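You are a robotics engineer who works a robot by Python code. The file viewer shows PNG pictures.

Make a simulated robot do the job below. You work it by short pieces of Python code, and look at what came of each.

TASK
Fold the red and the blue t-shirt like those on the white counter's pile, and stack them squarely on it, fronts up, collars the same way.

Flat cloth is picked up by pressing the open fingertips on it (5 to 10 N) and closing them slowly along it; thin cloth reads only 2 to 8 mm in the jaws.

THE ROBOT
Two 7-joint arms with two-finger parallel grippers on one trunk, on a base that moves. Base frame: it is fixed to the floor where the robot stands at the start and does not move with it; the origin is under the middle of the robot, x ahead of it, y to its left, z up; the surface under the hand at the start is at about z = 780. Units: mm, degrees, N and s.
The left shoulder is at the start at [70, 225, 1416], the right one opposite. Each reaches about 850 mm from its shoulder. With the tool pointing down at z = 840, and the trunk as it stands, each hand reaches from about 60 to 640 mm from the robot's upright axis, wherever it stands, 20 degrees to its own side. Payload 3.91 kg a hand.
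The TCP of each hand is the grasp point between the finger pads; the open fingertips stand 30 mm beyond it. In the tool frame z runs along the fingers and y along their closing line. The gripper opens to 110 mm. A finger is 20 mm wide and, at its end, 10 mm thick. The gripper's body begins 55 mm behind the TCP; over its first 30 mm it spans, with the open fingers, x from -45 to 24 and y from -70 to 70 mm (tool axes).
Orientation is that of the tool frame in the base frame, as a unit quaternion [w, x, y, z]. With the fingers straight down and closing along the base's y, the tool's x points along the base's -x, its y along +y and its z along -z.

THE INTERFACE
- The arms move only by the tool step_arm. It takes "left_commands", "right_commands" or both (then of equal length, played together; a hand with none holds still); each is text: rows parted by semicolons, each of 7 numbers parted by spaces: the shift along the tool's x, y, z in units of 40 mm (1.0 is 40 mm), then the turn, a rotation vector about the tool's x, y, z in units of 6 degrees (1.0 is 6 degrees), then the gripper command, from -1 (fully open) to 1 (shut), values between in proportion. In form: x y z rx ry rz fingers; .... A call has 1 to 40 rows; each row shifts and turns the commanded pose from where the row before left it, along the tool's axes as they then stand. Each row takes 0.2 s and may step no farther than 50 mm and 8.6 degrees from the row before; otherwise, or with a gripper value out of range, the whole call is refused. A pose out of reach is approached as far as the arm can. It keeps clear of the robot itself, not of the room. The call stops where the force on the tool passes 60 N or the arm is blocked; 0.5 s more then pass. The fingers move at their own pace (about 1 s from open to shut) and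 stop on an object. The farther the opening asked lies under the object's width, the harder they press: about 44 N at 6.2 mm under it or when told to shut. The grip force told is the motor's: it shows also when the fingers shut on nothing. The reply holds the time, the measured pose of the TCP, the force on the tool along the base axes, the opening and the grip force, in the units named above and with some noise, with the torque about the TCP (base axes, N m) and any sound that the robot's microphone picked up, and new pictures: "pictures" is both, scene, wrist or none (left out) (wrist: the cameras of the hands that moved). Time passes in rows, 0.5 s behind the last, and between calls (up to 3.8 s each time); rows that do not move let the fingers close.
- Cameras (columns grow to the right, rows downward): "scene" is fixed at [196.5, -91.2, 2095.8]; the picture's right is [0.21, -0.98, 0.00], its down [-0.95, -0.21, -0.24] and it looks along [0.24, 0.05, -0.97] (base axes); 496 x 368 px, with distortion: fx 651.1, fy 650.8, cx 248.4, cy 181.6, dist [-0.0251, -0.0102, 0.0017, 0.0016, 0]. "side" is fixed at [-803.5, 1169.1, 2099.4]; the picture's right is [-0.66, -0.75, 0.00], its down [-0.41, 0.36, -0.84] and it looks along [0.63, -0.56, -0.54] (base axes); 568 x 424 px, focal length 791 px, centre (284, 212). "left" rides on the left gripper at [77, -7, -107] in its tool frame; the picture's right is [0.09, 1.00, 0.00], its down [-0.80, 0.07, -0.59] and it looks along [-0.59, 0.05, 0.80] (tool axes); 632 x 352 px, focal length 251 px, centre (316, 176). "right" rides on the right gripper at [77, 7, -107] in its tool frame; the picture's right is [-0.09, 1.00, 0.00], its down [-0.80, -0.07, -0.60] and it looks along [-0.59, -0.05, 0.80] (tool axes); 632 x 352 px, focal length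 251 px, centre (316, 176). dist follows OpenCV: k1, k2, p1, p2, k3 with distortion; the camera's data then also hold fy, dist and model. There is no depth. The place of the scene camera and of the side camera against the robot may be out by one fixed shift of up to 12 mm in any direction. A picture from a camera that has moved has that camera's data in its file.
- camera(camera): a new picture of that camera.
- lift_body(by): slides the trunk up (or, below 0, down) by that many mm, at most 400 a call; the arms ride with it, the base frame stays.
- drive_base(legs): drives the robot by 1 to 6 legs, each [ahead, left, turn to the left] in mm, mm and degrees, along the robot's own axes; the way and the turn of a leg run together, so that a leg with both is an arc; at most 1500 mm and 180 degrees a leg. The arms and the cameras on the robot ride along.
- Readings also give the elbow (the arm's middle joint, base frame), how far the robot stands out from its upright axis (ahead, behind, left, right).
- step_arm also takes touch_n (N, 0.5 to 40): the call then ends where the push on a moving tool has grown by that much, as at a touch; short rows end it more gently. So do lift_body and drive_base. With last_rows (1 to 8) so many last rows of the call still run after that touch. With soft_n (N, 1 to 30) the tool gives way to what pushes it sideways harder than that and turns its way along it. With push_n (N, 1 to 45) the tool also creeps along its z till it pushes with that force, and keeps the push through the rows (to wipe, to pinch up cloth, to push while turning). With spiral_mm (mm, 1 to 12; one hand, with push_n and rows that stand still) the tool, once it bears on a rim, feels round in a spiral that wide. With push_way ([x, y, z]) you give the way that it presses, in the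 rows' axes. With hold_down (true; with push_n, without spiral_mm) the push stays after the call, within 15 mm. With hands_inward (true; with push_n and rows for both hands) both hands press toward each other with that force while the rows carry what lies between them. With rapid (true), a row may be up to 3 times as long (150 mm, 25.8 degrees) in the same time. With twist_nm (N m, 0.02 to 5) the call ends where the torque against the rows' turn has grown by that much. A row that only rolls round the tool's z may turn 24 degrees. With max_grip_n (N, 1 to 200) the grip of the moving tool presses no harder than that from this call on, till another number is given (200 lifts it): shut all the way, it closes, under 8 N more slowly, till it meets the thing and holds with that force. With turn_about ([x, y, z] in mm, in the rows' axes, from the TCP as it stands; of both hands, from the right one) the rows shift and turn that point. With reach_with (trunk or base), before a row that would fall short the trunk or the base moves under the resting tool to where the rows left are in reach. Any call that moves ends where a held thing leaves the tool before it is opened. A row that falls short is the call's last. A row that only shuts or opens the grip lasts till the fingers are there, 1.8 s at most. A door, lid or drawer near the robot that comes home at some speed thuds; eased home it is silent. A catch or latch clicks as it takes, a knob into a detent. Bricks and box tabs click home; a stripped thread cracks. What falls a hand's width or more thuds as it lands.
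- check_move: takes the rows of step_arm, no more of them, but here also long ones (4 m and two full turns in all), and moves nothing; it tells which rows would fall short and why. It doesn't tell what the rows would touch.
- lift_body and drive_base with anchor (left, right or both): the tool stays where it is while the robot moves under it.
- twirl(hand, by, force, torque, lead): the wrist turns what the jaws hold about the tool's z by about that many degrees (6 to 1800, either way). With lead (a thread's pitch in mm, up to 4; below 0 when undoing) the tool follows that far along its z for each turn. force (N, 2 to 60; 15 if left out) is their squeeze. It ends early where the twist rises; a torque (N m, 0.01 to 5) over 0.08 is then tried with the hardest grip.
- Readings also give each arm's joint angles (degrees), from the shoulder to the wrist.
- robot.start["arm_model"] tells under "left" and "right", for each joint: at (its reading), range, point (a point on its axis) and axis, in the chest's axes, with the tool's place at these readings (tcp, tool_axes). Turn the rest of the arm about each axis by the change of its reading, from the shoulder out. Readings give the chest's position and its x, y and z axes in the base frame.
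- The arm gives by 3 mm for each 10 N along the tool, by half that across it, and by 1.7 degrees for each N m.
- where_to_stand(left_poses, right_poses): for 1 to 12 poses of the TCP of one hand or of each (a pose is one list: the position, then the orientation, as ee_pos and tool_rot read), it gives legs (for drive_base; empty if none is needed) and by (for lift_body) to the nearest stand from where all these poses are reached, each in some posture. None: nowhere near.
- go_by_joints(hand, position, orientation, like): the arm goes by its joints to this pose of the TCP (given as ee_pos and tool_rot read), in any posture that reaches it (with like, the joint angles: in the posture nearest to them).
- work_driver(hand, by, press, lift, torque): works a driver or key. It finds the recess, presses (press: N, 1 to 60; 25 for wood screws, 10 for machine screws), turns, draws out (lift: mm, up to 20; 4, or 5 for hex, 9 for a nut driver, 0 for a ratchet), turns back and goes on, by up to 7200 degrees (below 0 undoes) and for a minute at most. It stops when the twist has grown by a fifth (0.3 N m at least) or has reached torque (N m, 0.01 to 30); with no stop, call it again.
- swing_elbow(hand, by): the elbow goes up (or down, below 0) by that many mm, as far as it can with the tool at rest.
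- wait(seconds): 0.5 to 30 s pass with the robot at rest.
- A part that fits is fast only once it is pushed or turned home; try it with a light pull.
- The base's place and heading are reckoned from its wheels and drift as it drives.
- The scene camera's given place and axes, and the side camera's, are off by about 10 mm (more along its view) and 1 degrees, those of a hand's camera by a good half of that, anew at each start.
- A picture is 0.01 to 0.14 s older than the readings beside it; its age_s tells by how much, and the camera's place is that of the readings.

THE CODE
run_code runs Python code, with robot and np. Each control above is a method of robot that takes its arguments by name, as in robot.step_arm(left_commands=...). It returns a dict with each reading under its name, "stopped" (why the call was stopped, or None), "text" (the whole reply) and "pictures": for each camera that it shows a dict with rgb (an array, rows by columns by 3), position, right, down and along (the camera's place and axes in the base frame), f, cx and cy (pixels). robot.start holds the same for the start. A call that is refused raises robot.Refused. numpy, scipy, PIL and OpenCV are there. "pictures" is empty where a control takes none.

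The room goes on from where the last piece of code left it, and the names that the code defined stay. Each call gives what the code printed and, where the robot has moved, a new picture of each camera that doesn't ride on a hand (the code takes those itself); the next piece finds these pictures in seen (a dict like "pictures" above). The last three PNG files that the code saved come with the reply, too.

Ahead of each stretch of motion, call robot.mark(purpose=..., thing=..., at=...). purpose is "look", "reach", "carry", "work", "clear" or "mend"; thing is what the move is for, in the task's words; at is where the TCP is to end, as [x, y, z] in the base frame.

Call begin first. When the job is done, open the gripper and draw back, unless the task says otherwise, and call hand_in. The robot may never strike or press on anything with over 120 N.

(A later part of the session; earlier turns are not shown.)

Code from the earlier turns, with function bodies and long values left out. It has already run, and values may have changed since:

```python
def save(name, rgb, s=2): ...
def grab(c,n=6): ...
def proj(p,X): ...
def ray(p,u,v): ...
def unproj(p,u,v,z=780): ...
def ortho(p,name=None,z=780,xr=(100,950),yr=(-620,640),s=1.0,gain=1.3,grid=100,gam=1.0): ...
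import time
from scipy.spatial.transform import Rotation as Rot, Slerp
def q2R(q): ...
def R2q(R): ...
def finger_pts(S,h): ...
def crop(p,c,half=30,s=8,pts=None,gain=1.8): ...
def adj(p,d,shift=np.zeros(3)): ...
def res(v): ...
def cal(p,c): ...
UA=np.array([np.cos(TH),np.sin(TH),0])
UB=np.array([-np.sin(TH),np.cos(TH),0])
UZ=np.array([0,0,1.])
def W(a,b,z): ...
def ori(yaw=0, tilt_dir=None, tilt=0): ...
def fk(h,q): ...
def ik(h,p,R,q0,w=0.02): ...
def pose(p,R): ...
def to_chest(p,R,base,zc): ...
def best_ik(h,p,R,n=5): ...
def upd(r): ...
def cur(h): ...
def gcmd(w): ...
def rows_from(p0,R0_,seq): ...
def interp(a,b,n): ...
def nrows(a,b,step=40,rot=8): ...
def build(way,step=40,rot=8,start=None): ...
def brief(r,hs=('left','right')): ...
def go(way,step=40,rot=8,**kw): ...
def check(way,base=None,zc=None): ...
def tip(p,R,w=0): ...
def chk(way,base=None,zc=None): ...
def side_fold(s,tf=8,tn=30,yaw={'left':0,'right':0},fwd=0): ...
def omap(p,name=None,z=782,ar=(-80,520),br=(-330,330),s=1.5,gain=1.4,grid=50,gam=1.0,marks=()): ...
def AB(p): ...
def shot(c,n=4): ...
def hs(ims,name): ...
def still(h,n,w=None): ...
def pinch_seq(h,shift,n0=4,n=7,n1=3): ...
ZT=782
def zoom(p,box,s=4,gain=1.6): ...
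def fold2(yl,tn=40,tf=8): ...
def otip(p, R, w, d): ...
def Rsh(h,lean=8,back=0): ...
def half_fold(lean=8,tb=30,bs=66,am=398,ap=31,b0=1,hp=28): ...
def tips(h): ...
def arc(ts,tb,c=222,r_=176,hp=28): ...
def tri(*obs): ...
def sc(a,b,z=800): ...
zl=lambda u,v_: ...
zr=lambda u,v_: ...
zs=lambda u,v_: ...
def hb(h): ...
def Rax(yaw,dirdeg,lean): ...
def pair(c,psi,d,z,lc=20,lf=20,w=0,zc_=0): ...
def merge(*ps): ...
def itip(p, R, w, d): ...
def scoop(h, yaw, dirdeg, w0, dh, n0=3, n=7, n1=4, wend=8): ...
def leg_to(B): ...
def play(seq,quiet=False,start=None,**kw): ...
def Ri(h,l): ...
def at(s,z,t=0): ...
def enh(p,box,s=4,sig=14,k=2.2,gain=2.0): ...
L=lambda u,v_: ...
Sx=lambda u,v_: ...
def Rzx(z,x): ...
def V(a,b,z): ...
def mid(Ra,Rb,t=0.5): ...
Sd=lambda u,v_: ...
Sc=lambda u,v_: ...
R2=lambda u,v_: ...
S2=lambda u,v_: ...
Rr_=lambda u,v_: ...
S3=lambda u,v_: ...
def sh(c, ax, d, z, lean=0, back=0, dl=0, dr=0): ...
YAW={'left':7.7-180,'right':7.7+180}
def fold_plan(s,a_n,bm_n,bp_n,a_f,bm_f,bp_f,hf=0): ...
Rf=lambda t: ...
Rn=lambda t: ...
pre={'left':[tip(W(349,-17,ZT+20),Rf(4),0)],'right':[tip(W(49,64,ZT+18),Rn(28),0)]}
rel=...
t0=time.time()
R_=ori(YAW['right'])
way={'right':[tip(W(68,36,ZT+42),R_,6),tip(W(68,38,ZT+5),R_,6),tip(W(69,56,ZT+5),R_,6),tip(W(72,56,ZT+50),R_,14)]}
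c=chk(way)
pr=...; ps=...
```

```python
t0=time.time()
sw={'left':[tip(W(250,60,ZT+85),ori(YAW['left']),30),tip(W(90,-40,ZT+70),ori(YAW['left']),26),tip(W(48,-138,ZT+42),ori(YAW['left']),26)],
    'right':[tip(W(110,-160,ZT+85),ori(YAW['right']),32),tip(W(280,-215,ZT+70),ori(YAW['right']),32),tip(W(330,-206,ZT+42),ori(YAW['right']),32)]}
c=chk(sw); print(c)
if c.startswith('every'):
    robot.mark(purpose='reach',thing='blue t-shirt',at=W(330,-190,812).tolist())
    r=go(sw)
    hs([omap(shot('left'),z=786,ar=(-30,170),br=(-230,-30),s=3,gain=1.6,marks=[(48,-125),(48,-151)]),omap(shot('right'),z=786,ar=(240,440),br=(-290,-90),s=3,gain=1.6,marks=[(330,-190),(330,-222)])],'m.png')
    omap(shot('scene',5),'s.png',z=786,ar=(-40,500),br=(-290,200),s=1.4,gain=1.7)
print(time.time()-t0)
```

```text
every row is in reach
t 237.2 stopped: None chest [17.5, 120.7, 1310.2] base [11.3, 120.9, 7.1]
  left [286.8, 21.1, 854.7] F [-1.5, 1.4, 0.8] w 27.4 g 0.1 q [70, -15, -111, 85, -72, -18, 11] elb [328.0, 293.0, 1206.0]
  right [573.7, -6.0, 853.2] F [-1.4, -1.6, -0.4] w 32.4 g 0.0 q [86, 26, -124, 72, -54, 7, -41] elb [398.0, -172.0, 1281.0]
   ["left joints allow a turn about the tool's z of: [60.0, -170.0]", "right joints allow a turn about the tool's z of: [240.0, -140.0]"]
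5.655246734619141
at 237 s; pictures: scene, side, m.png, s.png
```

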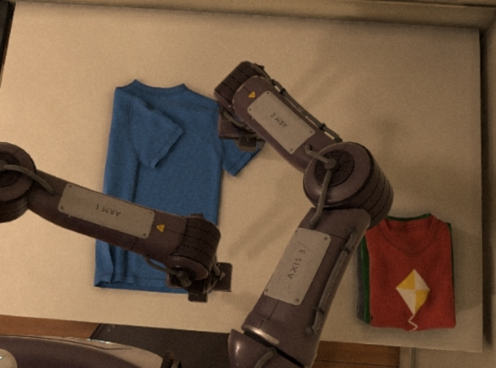

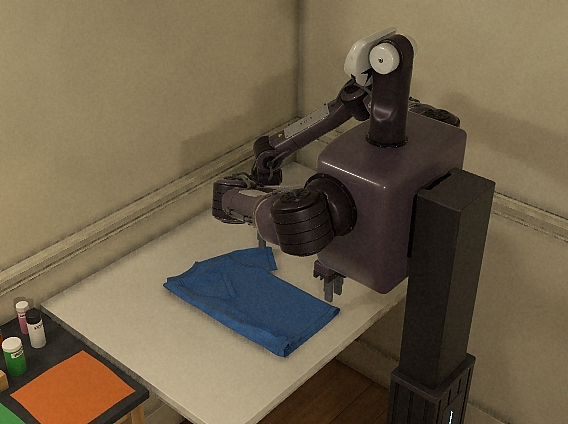

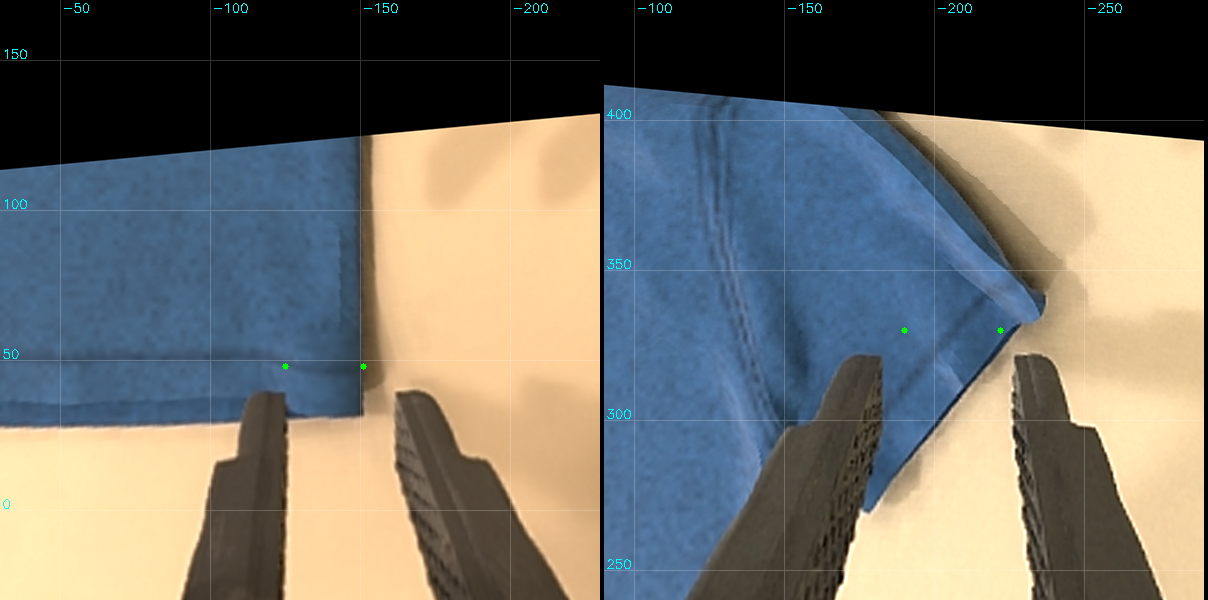

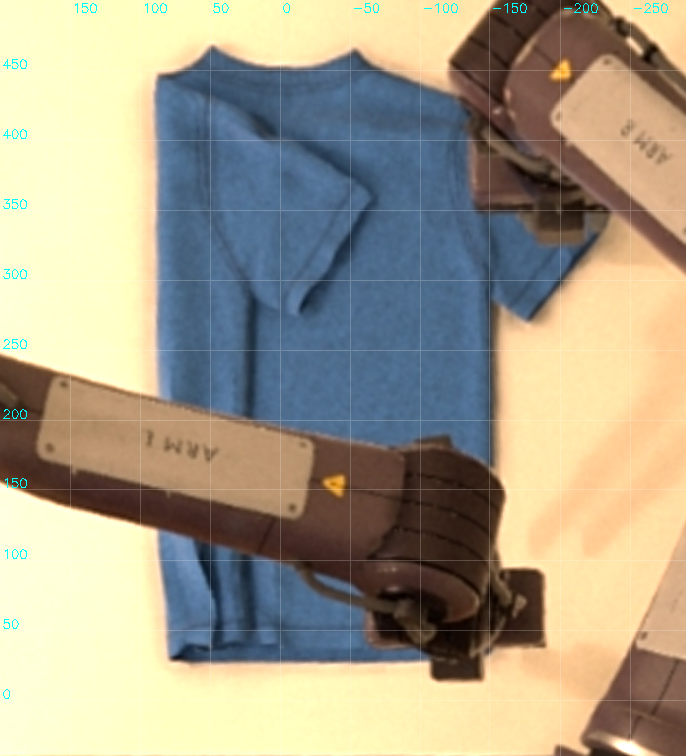

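```python
t0=time.time()
robot.mark(purpose='reach',thing='blue t-shirt',at=W(335,-193,812).tolist())
r=go({'left':[tip(W(49,-136,784.5),ori(YAW['left']),27)],'right':[tip(W(334,-208,784.5),ori(YAW['right']),32)]},step=18,quiet=True)
r=play({'left':pinch_seq('left',12*UB,n0=4,n=5,n1=5),'right':pinch_seq('right',15*UB,n0=4,n=5,n1=5)},push_n=8)
a=[zoom(shot(h),(150,0,480,230),1.1,gain=1.6) for h in('left','right')]
print(tips('left'),tips('right'))
if min(r['left_width'],r['right_width'])>1.7:
    h2,fo2,re2=fold_plan(-1,49,-tips('left')[1],190+tips('left')[1],334,-tips('right')[1],183+tips('right')[1],3)
    c=chk(fo2); print(c)
    if c.startswith('every'):
        robot.mark(purpose='work',thing='blue t-shirt',at=fo2['right'][-1][0].tolist())
        r=go(fo2,step=22,rot=6)
        hs([omap(shot('scene',5),z=787,ar=(-10,500),br=(-200,200),s=1.4,gain=1.7),zoom(shot('side'),(150,230,360,385),4,gain=1.6)],'s.png')
        hs([zoom(shot(h),(50,0,580,230),1.4,gain=1.6) for h in('left','right')],'w.png')
hs(a,'p.png')
print(tips('left'),tips('right'),time.time()-t0)
```

```text
t 241.7 stopped: None chest [15.9, 120.7, 1310.2] base [11.3, 120.9, 7.1]
  left [283.4, 37.2, 811.9] F [-1.1, -1.8, 7.7] w 2.5 g 16.6 q [66, -14, -116, 82, -67, -20, 7] elb [321.0, 300.0, 1186.0]
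  right [575.8, 6.9, 812.8] F [-0.5, -3.5, 8.5] w 2.9 g 7.6 q [80, 20, -125, 63, -52, 7, -42] elb [400.0, -144.0, 1251.0]
   ["left joints allow a turn about the tool's z of: [60.0, -180.0]", "right joints allow a turn about the tool's z of: [360.0, -140.0]"]
[  48.4 -124.6  781.9] [ 334.3 -194.2  782.8]
every row is in reach
t 245.8 stopped: None chest [17.1, 123.4, 1310.2] base [11.3, 120.9, 7.1]
  left [274.2, 110.4, 822.7] F [-0.9, 2.4, 3.1] w 2.5 g 16.5 q [67, 24, -123, 110, -24, -27, -24] elb [292.0, 491.0, 1190.0]
  right [545.7, 212.8, 831.6] F [0.3, -0.5, -1.9] w 2.9 g 6.7 q [75, -15, -124, 34, -64, 13, -34] elb [368.0, 37.0, 1226.0]
   ["left joints allow a turn about the tool's z of: [170.0, -300.0]", "right joints allow a turn about the tool's z of: [290.0, -160.0]"]
[ 49.4 -65.1 796.2] [331.9  12.2 801.7] 34.71260905265808
at 246 s; pictures: scene, side, s.png, w.png, p.png
```

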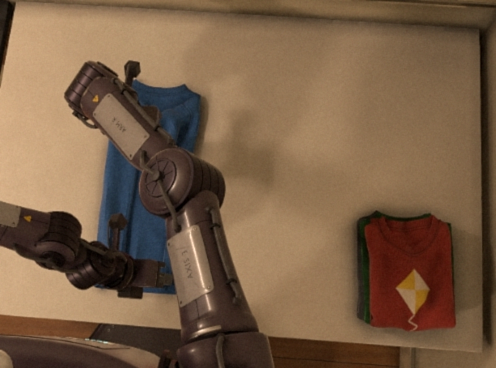

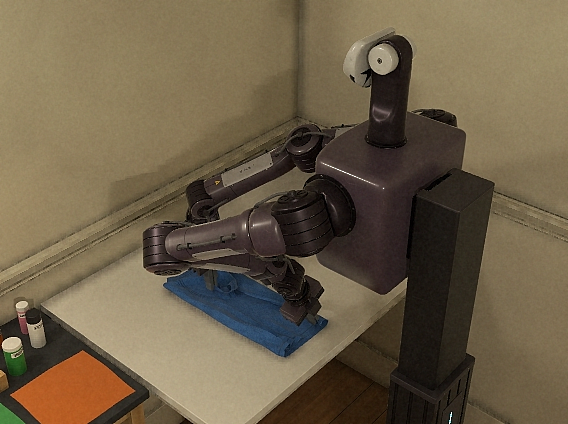

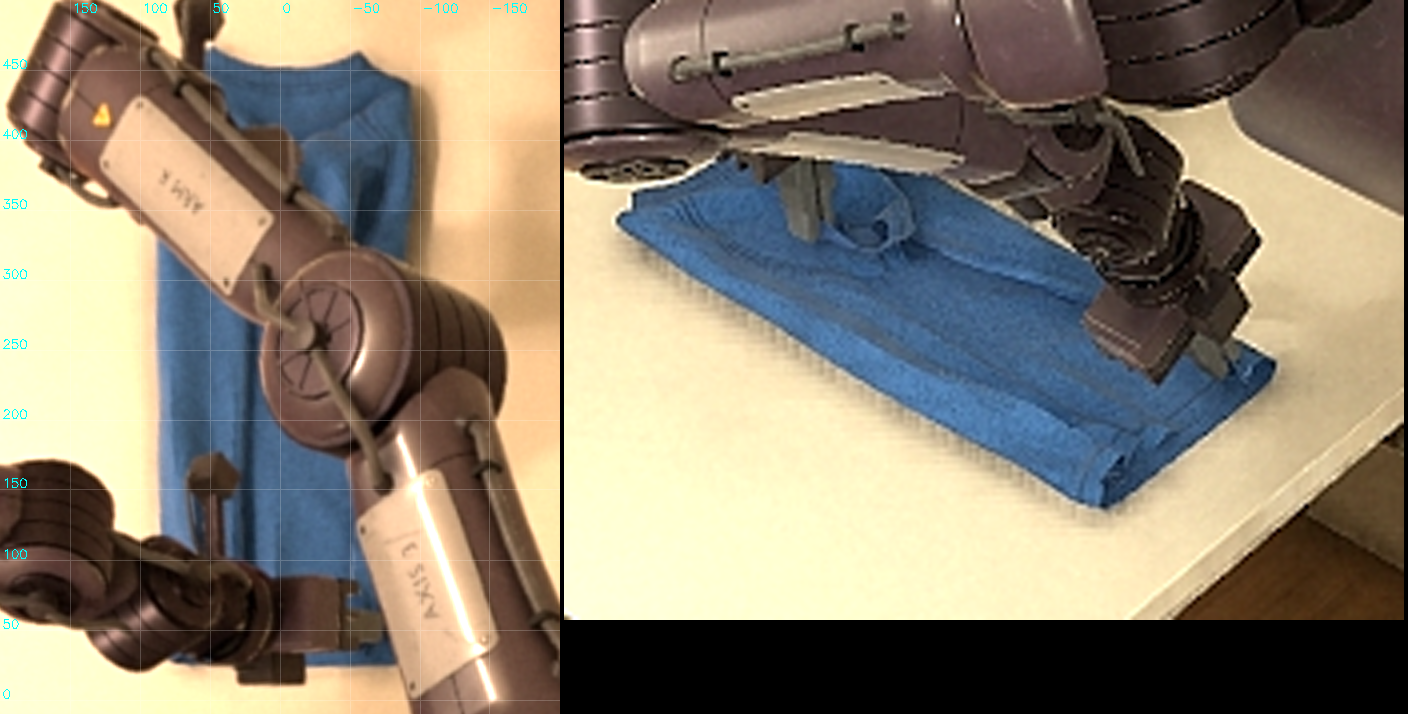

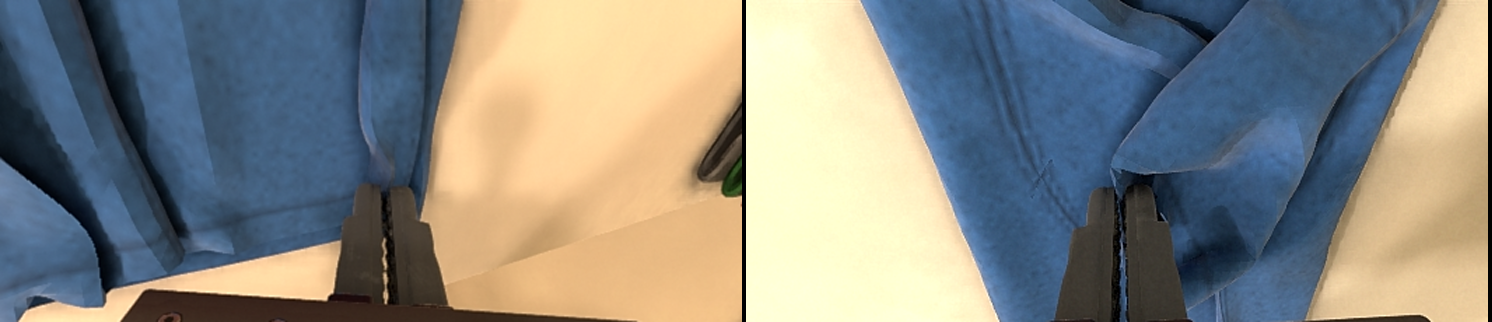

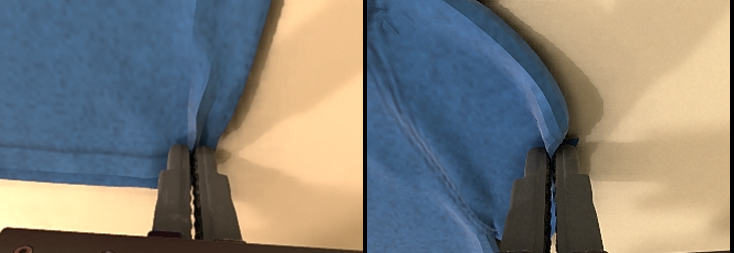

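```python
t0=time.time()
Rf=lambda t:ori(YAW['right'],-82.3,t); Rn=lambda t:ori(YAW['left'],-82.3,t)
pre={'right':[tip(W(336,26,ZT+23),Rf(3),0)],'left':[tip(W(49,-65,ZT+17),Rn(28),0)]}
rel={'right':[tip(W(336,28,ZT+52),Rf(0),24),otip(W(338,-44,ZT+52),Rf(-10),56,-UB),otip(W(338,-42,ZT+15),Rf(-14),56,-UB),otip(W(344,62,ZT+12),Rf(-14),40,-UB),otip(W(342,58,ZT+56),Rf(-14),40,-UB)],
     'left':[tip(W(49,-60,ZT+32),Rn(18),26),otip(W(50,-80,ZT+30),Rn(4),44,-UB),otip(W(51,-72,ZT+20),Rn(-3),44,-UB),otip(W(54,-24,ZT+11),Rn(-3),36,-UB),otip(W(54,-20,ZT+50),Rn(0),36,-UB)]}
c=chk({h:pre[h]+rel[h] for h in pre}); print(c)
if c.startswith('every'):
    s1=build(pre,step=7); st={h:pre[h][-1] for h in pre}
    s2={h:[(st[h][0],st[h][1],w_) for w_ in (20,)] for h in pre}; st={h:s2[h][-1] for h in pre}
    s3=build(rel,step=16,rot=7,start=st)
    robot.mark(purpose='work',thing='blue t-shirt',at=rel['right'][-1][0].tolist())
    r=play({h:s1[h]+s2[h]+s3[h] for h in pre})
    hs([zoom(shot(h),(50,0,580,230),1.4,gain=1.6) for h in('left','right')],'w.png')
    hs([omap(shot('scene',5),z=787,ar=(-10,500),br=(-200,200),s=1.4,gain=1.7),zoom(shot('side'),(150,230,360,385),4,gain=1.6)],'s.png')
print(time.time()-t0)
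```

```text
every row is in reach
t 256.2 stopped: None chest [17.3, 123.2, 1310.6] base [11.3, 120.9, 7.1]
  right [548.4, 273.4, 872.1] F [-1.2, 0.8, -0.2] w 40.0 g 0.1 q [78, -7, -112, 45, -55, 13, -33] elb [388.0, -1.0, 1242.0]
  left [270.7, 162.6, 862.4] F [0.4, 1.2, -0.2] w 34.9 g 0.1 q [76, 10, -116, 111, -68, -24, 11] elb [334.0, 423.0, 1229.0]
   ["left joints allow a turn about the tool's z of: [200.0, -170.0]", "right joints allow a turn about the tool's z of: [270.0, -170.0]"]
34.17420554161072
at 256 s; pictures: scene, side, w.png, s.png
```

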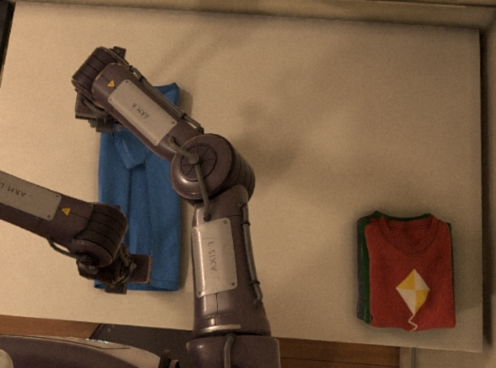

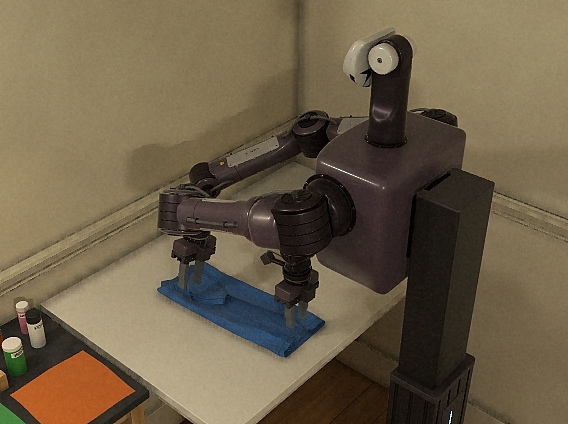

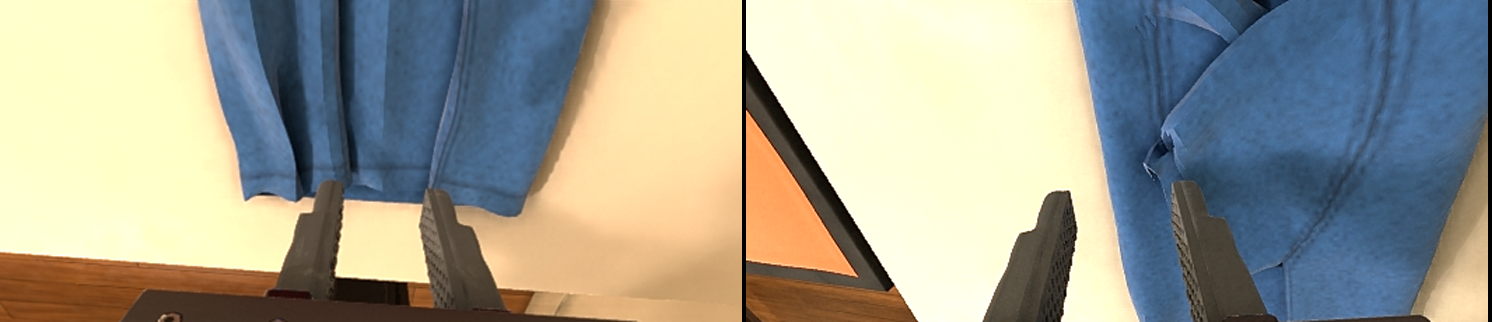

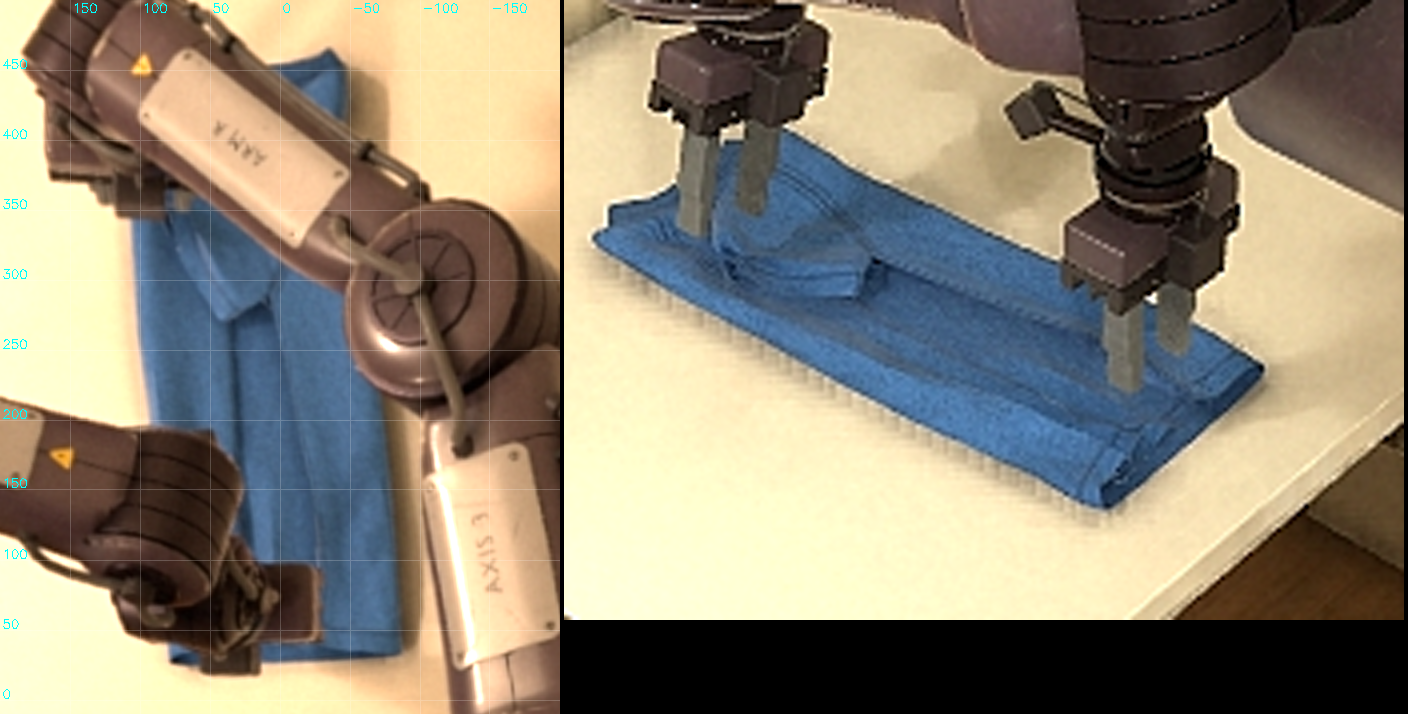

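```python
pr=shot('right',4); ps=shot('side',8); pc=shot('scene',8)
hs([omap(pr,z=792,ar=(200,480),br=(-130,160),s=2.4,gain=1.6),omap(ps,z=786,ar=(-10,500),br=(-170,170),s=1.5,gain=1.6),omap(pc,z=786,ar=(-10,500),br=(-170,170),s=1.5,gain=1.8)[:,100:]],'m.png')
hs([enh(pr,(200,0,560,230),3,gain=1.3,k=1.0)],'w.png')
```

```text
at 256 s; pictures: m.png, w.png
```

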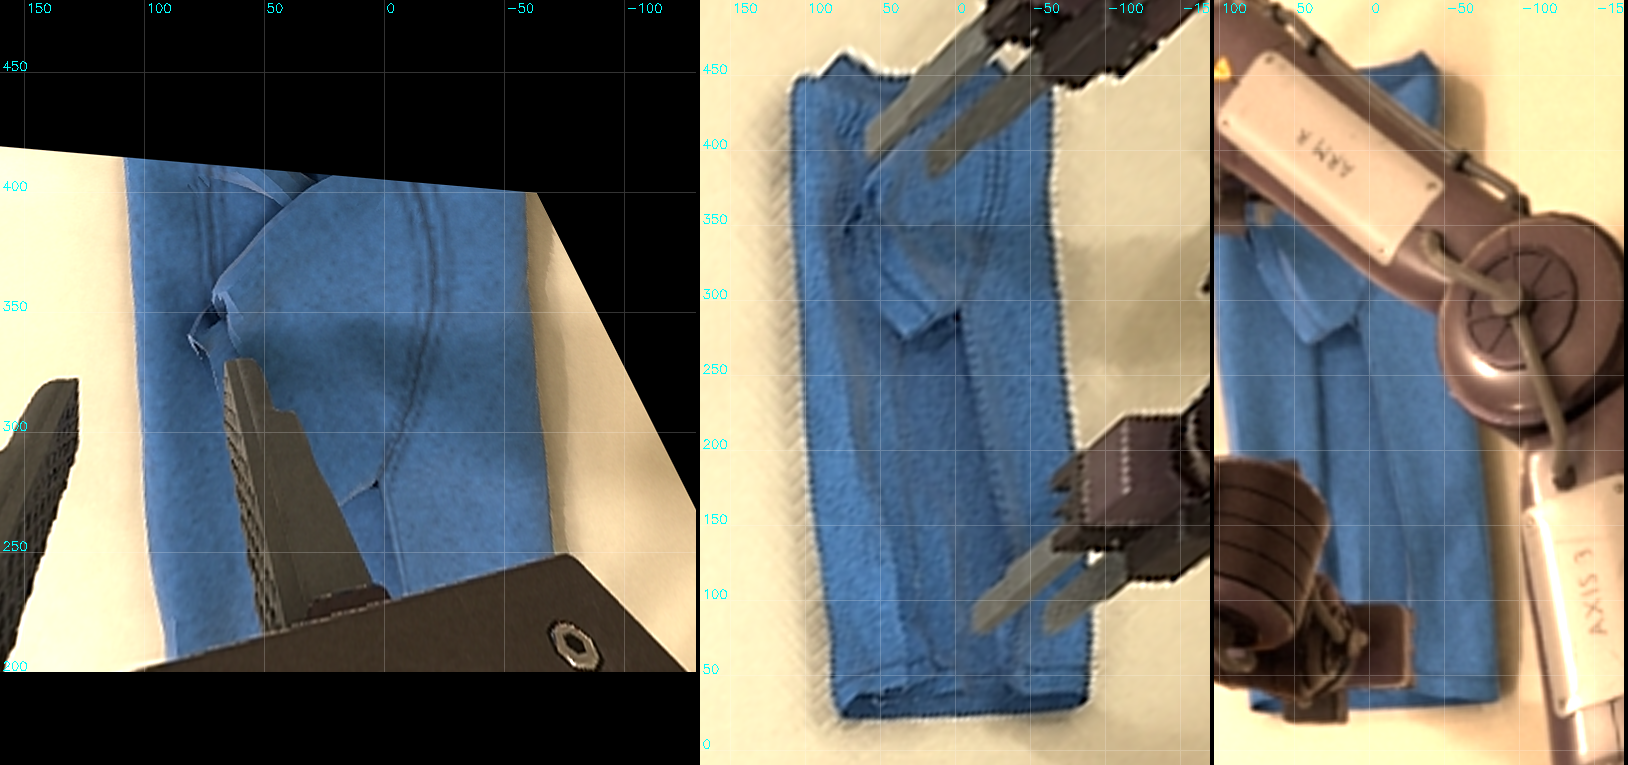

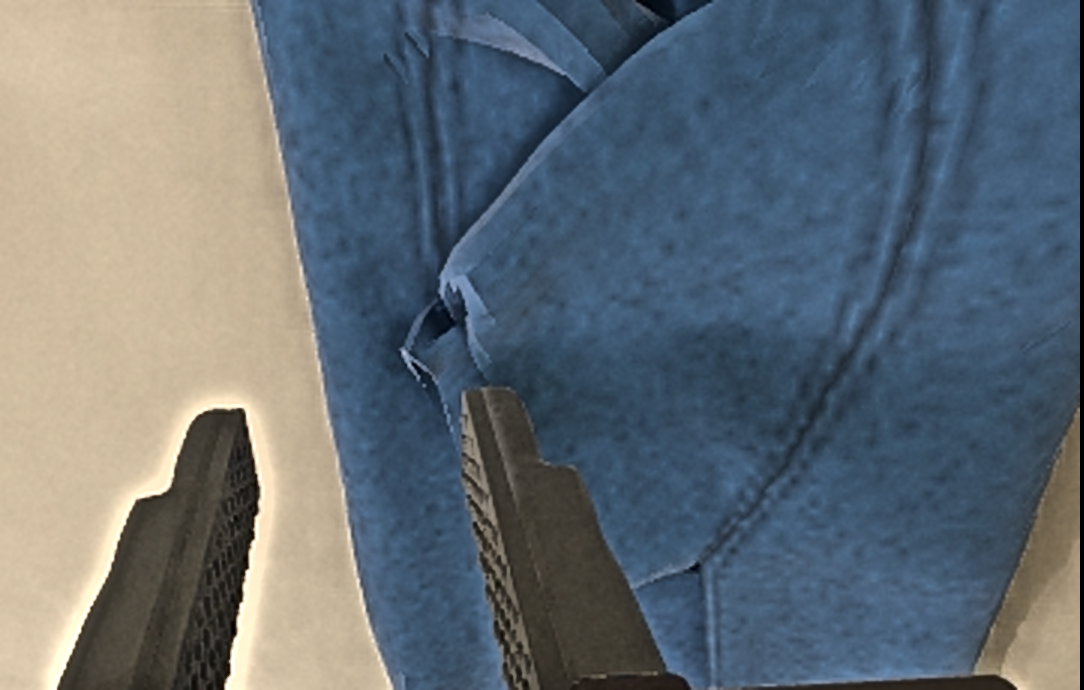

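```python
def Rs(h,lean,back,ax=3):
    return Rot.from_euler('z',ax,degrees=True)*Rsh(h,lean,back)
def tri_fold(am,ap,bl0,br0,bl1,br1,lean=10,tb=35,ax=3,hp=26):
    c=(am+ap)/2; r_=(am-ap)/2
    pts=[(0.93,0.30),(0.72,0.62),(0.40,0.83),(0.02,0.90),(-0.28,0.76),(-0.52,0.54),(-0.74,0.35),(-0.90,0.22),(-1,hp/r_)]
    out={}
    for h,b0,b1,da in(('left',bl0,bl1,-1),('right',br0,br1,1)):
        out[h]=[tip(W(c+r_*x+da*68*np.sin(np.radians(ax)),b0+(b1-b0)*(1-x)/2,ZT+r_*z),Rs(h,lean,tb*((i+1)/len(pts)),ax),0) for i,(x,z) in enumerate(pts)]
    return out
ap2={'left':[tip(W(150,170,ZT+90),ori(7.7-140),34),tip(W(350,140,ZT+95),Rs('left',16,0),34),tip(W(410,90,ZT+75),Rs('left',18,0),34)],
     'right':[tip(W(340,-40,ZT+95),ori(7.7+150),34),tip(W(390,-50,ZT+95),Rs('right',12,0),34),tip(W(400,-14,ZT+75),Rs('right',12,0),34)]}
print(chk(ap2))
mend={'left':[tip(W(410,90,787),Rs('left',18,0),34)]*2+[tip(W(436,88,785),Rs('left',11,-3),36)],'right':[tip(W(400,-14,789),Rs('right',12,0),34),tip(W(402,-46,789),Rs('right',10,0),34),tip(W(440,-50,785),Rs('right',10,-3),36)]}
for da,zc in((-210,1270),(-210,1255),(-185,1285),(-175,1300)):
    B=(*W(da,-5,0)[:2],7.1)
    print(da,zc,chk({h:ap2[h][:2]+mend[h] for h in mend},B,zc))
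    tf=tri_fold(420,62,88,-50,66,-70)
    print('    fold',chk({h:ap2[h][:2]+tf[h] for h in tf},B,1320))
```

```text
every row is in reach
-210 1270 right hand would fall short: row 5 (row 5: joint 3 at its end (1 is at the shoulder); short by 20.0 mm and 2.0 degrees; the last pose is in reach with
    fold every row is in reach
-210 1255 right hand would fall short: row 5 (row 5: joint 3 at its end (1 is at the shoulder); short by 16.0 mm and 1.0 degrees
    fold every row is in reach
-185 1285 every row is in reach
    fold every row is in reach
-175 1300 every row is in reach
    fold every row is in reach
at 256 s; pictures: scene, side
```

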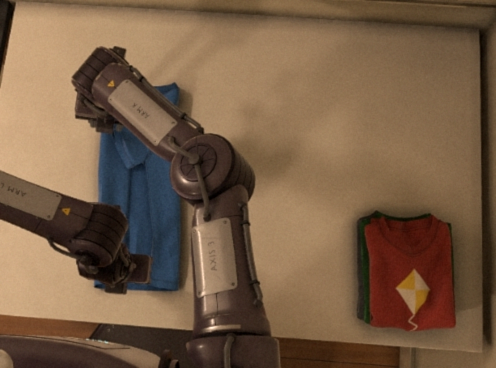

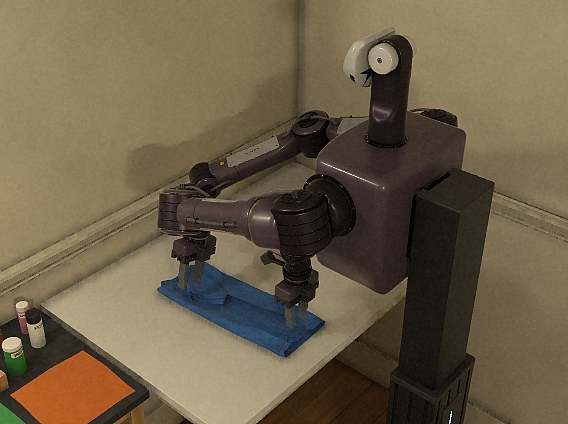

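```python
t0=time.time()
B=(*W(-170,8,0)[:2],7.7)
c1=chk({h:ap2[h][:2]+mend[h]+tf[h] for h in mend},B); print(c1)
if c1.startswith('every'):
    robot.mark(purpose='mend',thing='blue t-shirt',at=W(400,-14,819).tolist())
    r=upd(robot.drive_base(legs=[leg_to(B)]))
    for h in ap2: ap2[h][-1]=(ap2[h][-1][0]-25*UZ,ap2[h][-1][1],34)
    print(chk(ap2)); r=go(ap2)
    hs([omap(shot(h),z=792,ar=(300,500),br=(-100,140),s=3,gain=1.6) for h in('left','right')],'m.png')
    hs([omap(shot('scene',5),z=790,ar=(-10,500),br=(-170,170),s=1.4,gain=1.7),zoom(shot('side'),(150,230,360,385),4,gain=1.6)],'s.png')
print(time.time()-t0)
```

```text
every row is in reach
every row is in reach
t 261.5 stopped: None chest [54.9, 141.8, 1309.7] base [45.6, 140.4, 7.8]
  left [610.5, 306.7, 861.2] F [0.1, 1.0, 1.4] w 34.9 g 0.0 q [75, 20, -103, 58, -55, 10, 42] elb [349.0, 496.0, 1230.0]
  right [617.0, 187.0, 862.5] F [0.7, -0.6, -1.2] w 33.8 g 0.0 q [71, 10, -93, 50, -65, -1, 36] elb [433.0, -65.0, 1211.0]
   ["left joints allow a turn about the tool's z of: [240.0, -220.0]", "right joints allow a turn about the tool's z of: [210.0, -240.0]"]
8.17471718788147
at 262 s; pictures: scene, side, m.png, s.png
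```

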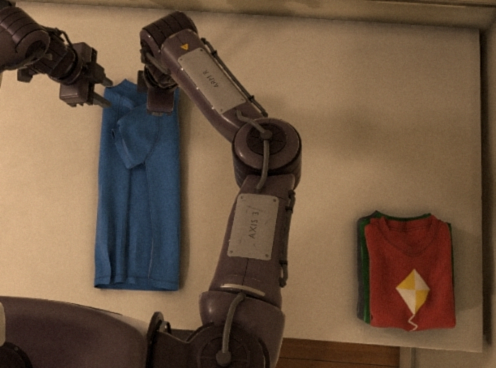

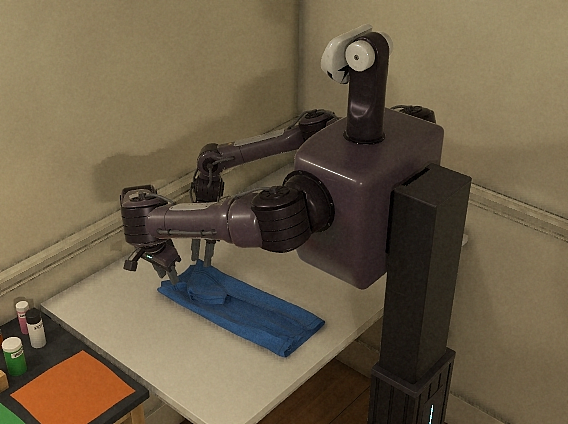

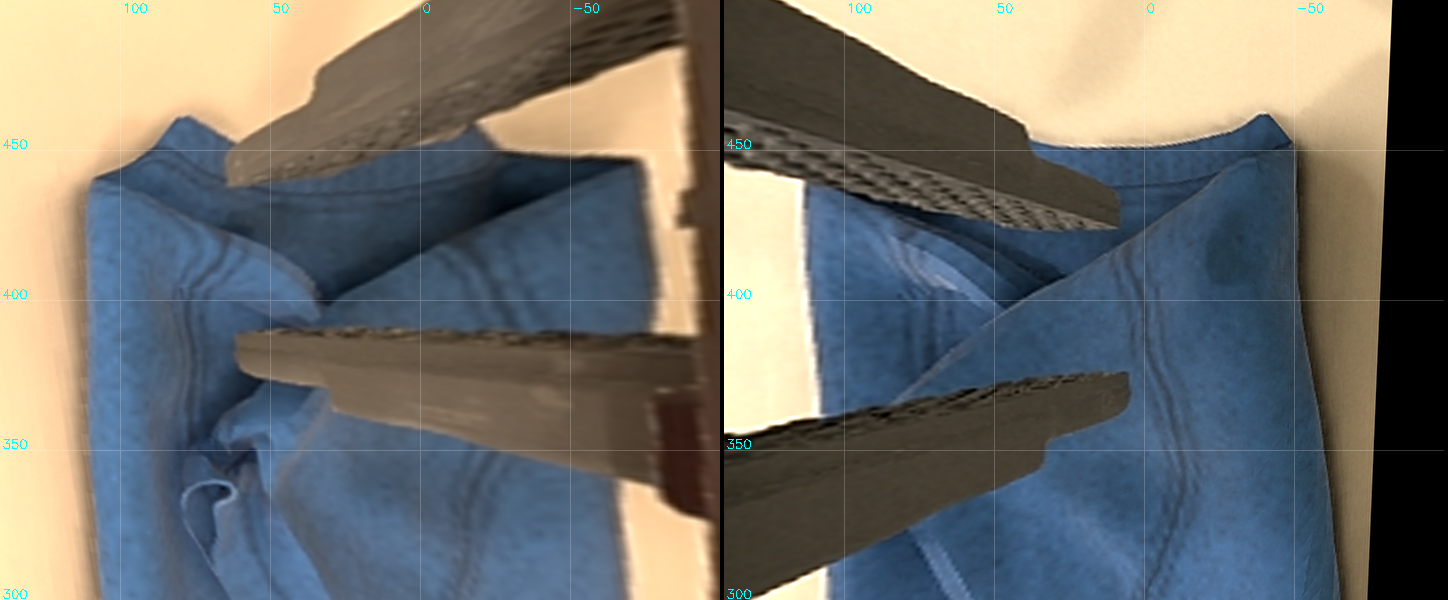

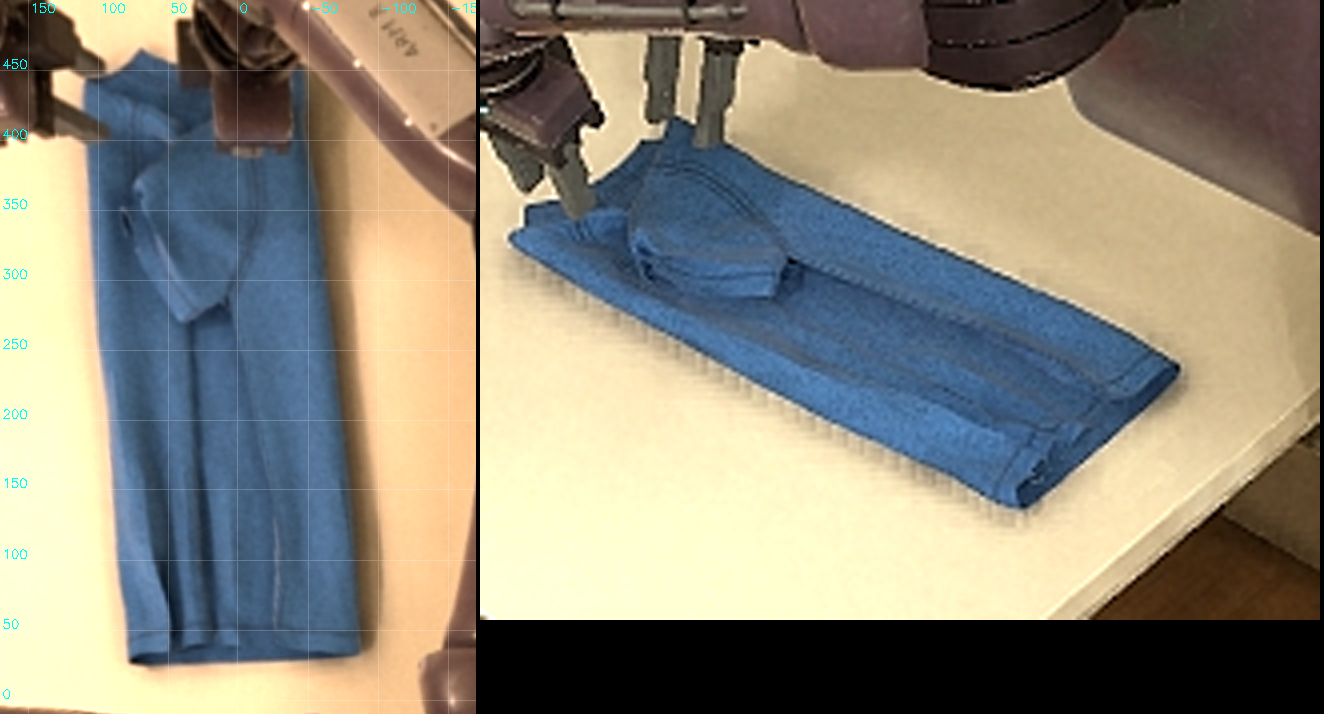

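```python
t0=time.time()
L_=tip(W(395,93,786),Rs('left',18,0),34)
way={'left':[tip(W(397,93,815),Rs('left',18,0),34),L_,L_,L_,tip(W(415,92,825),Rs('left',14,-2),36)],
     'right':[tip(W(385,-10,820),Rs('right',12,0),34),tip(W(385,-16,797),Rs('right',12,0),34),tip(W(385,-22,788),Rs('right',12,0),34),tip(W(385,-38,788),Rs('right',12,0),34),tip(W(410,-44,828),Rs('right',11,-2),36)]}
c=chk(way); print(c)
if c.startswith('every'):
    robot.mark(purpose='mend',thing='blue t-shirt',at=way['right'][3][0].tolist())
    r=go(way,step=9)
    hs([omap(shot(h),z=788,ar=(300,500),br=(-100,140),s=3,gain=1.6) for h in('left','right')],'m.png')
    hs([omap(shot('scene',5),z=790,ar=(-10,500),br=(-170,170),s=1.4,gain=1.7),zoom(shot('side'),(150,230,360,385),4,gain=1.6)],'s.png')
print(time.time()-t0)
```

```text
every row is in reach
t 266.2 stopped: None chest [55.5, 141.6, 1311.2] base [45.6, 140.4, 7.8]
  left [617.2, 309.0, 854.0] F [0.3, 0.6, 1.3] w 36.0 g 0.0 q [75, 14, -105, 48, -59, 13, 40] elb [361.0, 465.0, 1229.0]
  right [633.5, 160.4, 856.7] F [0.6, 0.7, -0.8] w 36.7 g 0.0 q [72, 8, -96, 42, -66, 5, 32] elb [434.0, -56.0, 1216.0]
   ["left joints allow a turn about the tool's z of: [240.0, -230.0]", "right joints allow a turn about the tool's z of: [230.0, -240.0]"]
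15.606554746627808
at 266 s; pictures: scene, side, m.png, s.png
```

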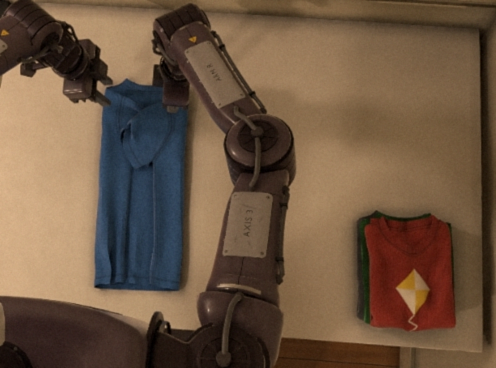

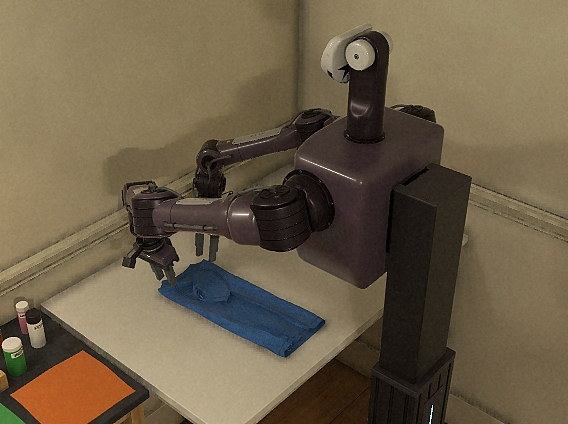

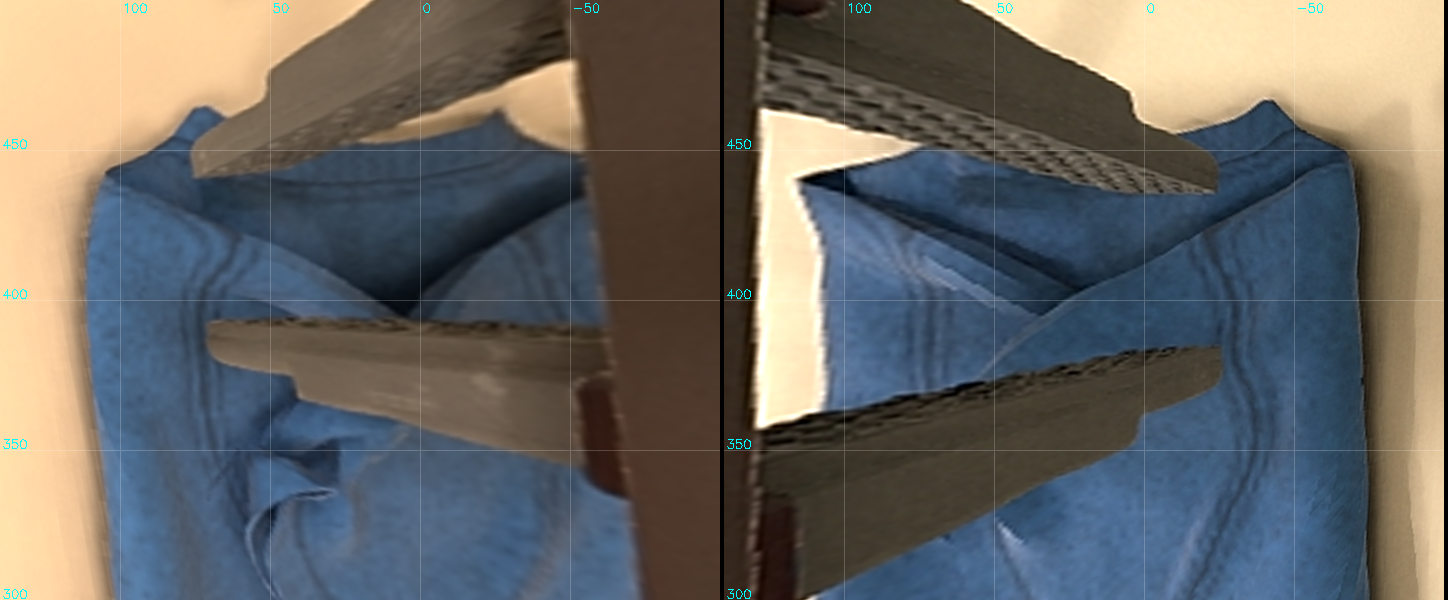

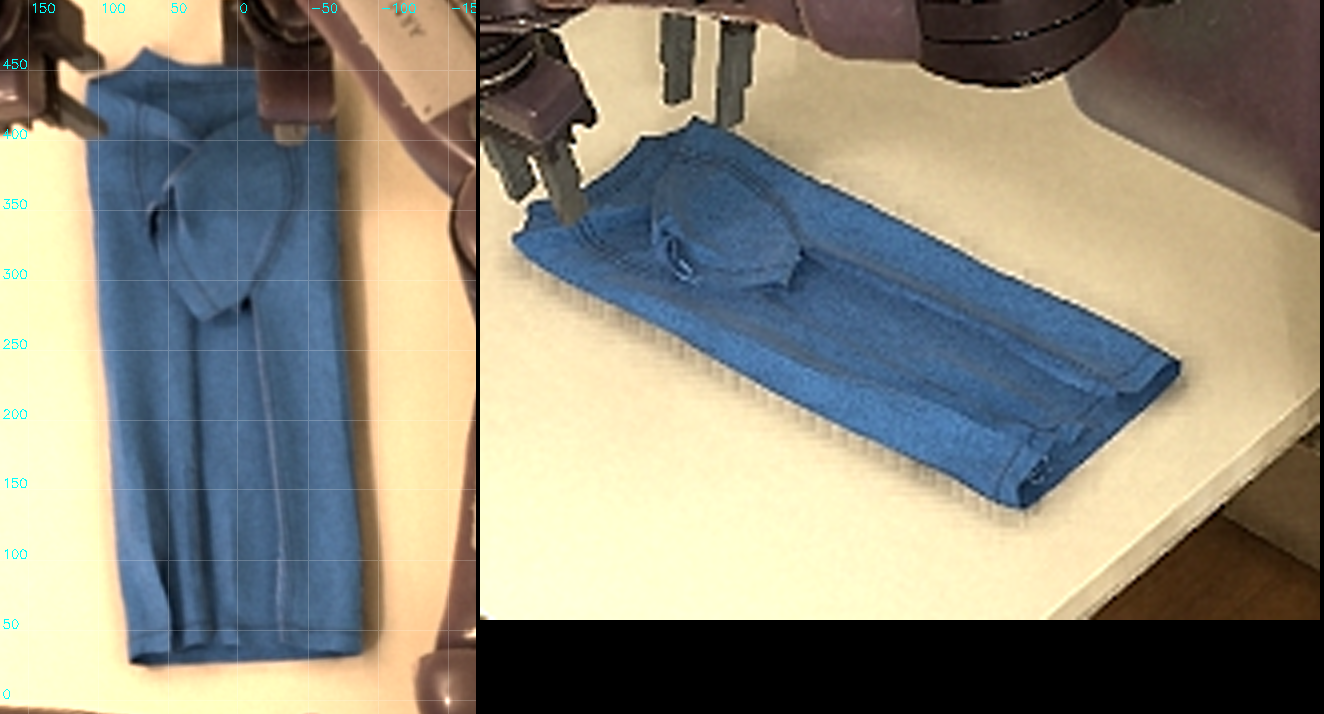

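```python
t0=time.time()
way={'left':[tip(W(424,88,805),Rs('left',10,-4),36),tip(W(425,88,788),Rs('left',10,-4),36)],'right':[tip(W(429,-49,805),Rs('right',10,-4),36),tip(W(430,-49,788),Rs('right',10,-4),36)]}
c=chk({h:way[h]+[(way[h][-1][0]-6*UZ,way[h][-1][1],36)] for h in way}); print(c)
if c.startswith('every'):
    robot.mark(purpose='reach',thing='blue t-shirt',at=W(410,88,814).tolist())
    r=go(way,step=16,quiet=True)
    r=play({h:pinch_seq(h,-17*UA,n0=4,n=6,n1=5) for h in way},push_n=8)
    hs([zoom(shot(h),(150,0,480,230),2,gain=1.6) for h in('left','right')],'w.png')
    hs([omap(shot('scene',5),z=790,ar=(-10,500),br=(-170,170),s=1.4,gain=1.7),zoom(shot('side'),(150,230,360,385),4,gain=1.6)],'s.png')
print(tips('left'),tips('right'),time.time()-t0)
```

```text
every row is in reach
t 271.2 stopped: None chest [53.8, 141.2, 1310.5] base [45.6, 140.4, 7.8]
  left [614.6, 300.1, 813.9] F [1.2, 1.6, 8.0] w 4.7 g 11.8 q [70, 3, -109, 31, -60, 16, 36] elb [366.0, 407.0, 1204.0]
  right [639.7, 158.7, 814.9] F [2.9, 1.3, 7.6] w 2.5 g 17.3 q [71, -5, -121, 24, -57, 28, 37] elb [419.0, 6.0, 1206.0]
   ["left joints allow a turn about the tool's z of: [240.0, -250.0]", "right joints allow a turn about the tool's z of: [140.0, -230.0]"]
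[410.2  86.  784.5] [415.6 -47.  785.4] 21.13163661956787
at 271 s; pictures: scene, side, w.png, s.png
```

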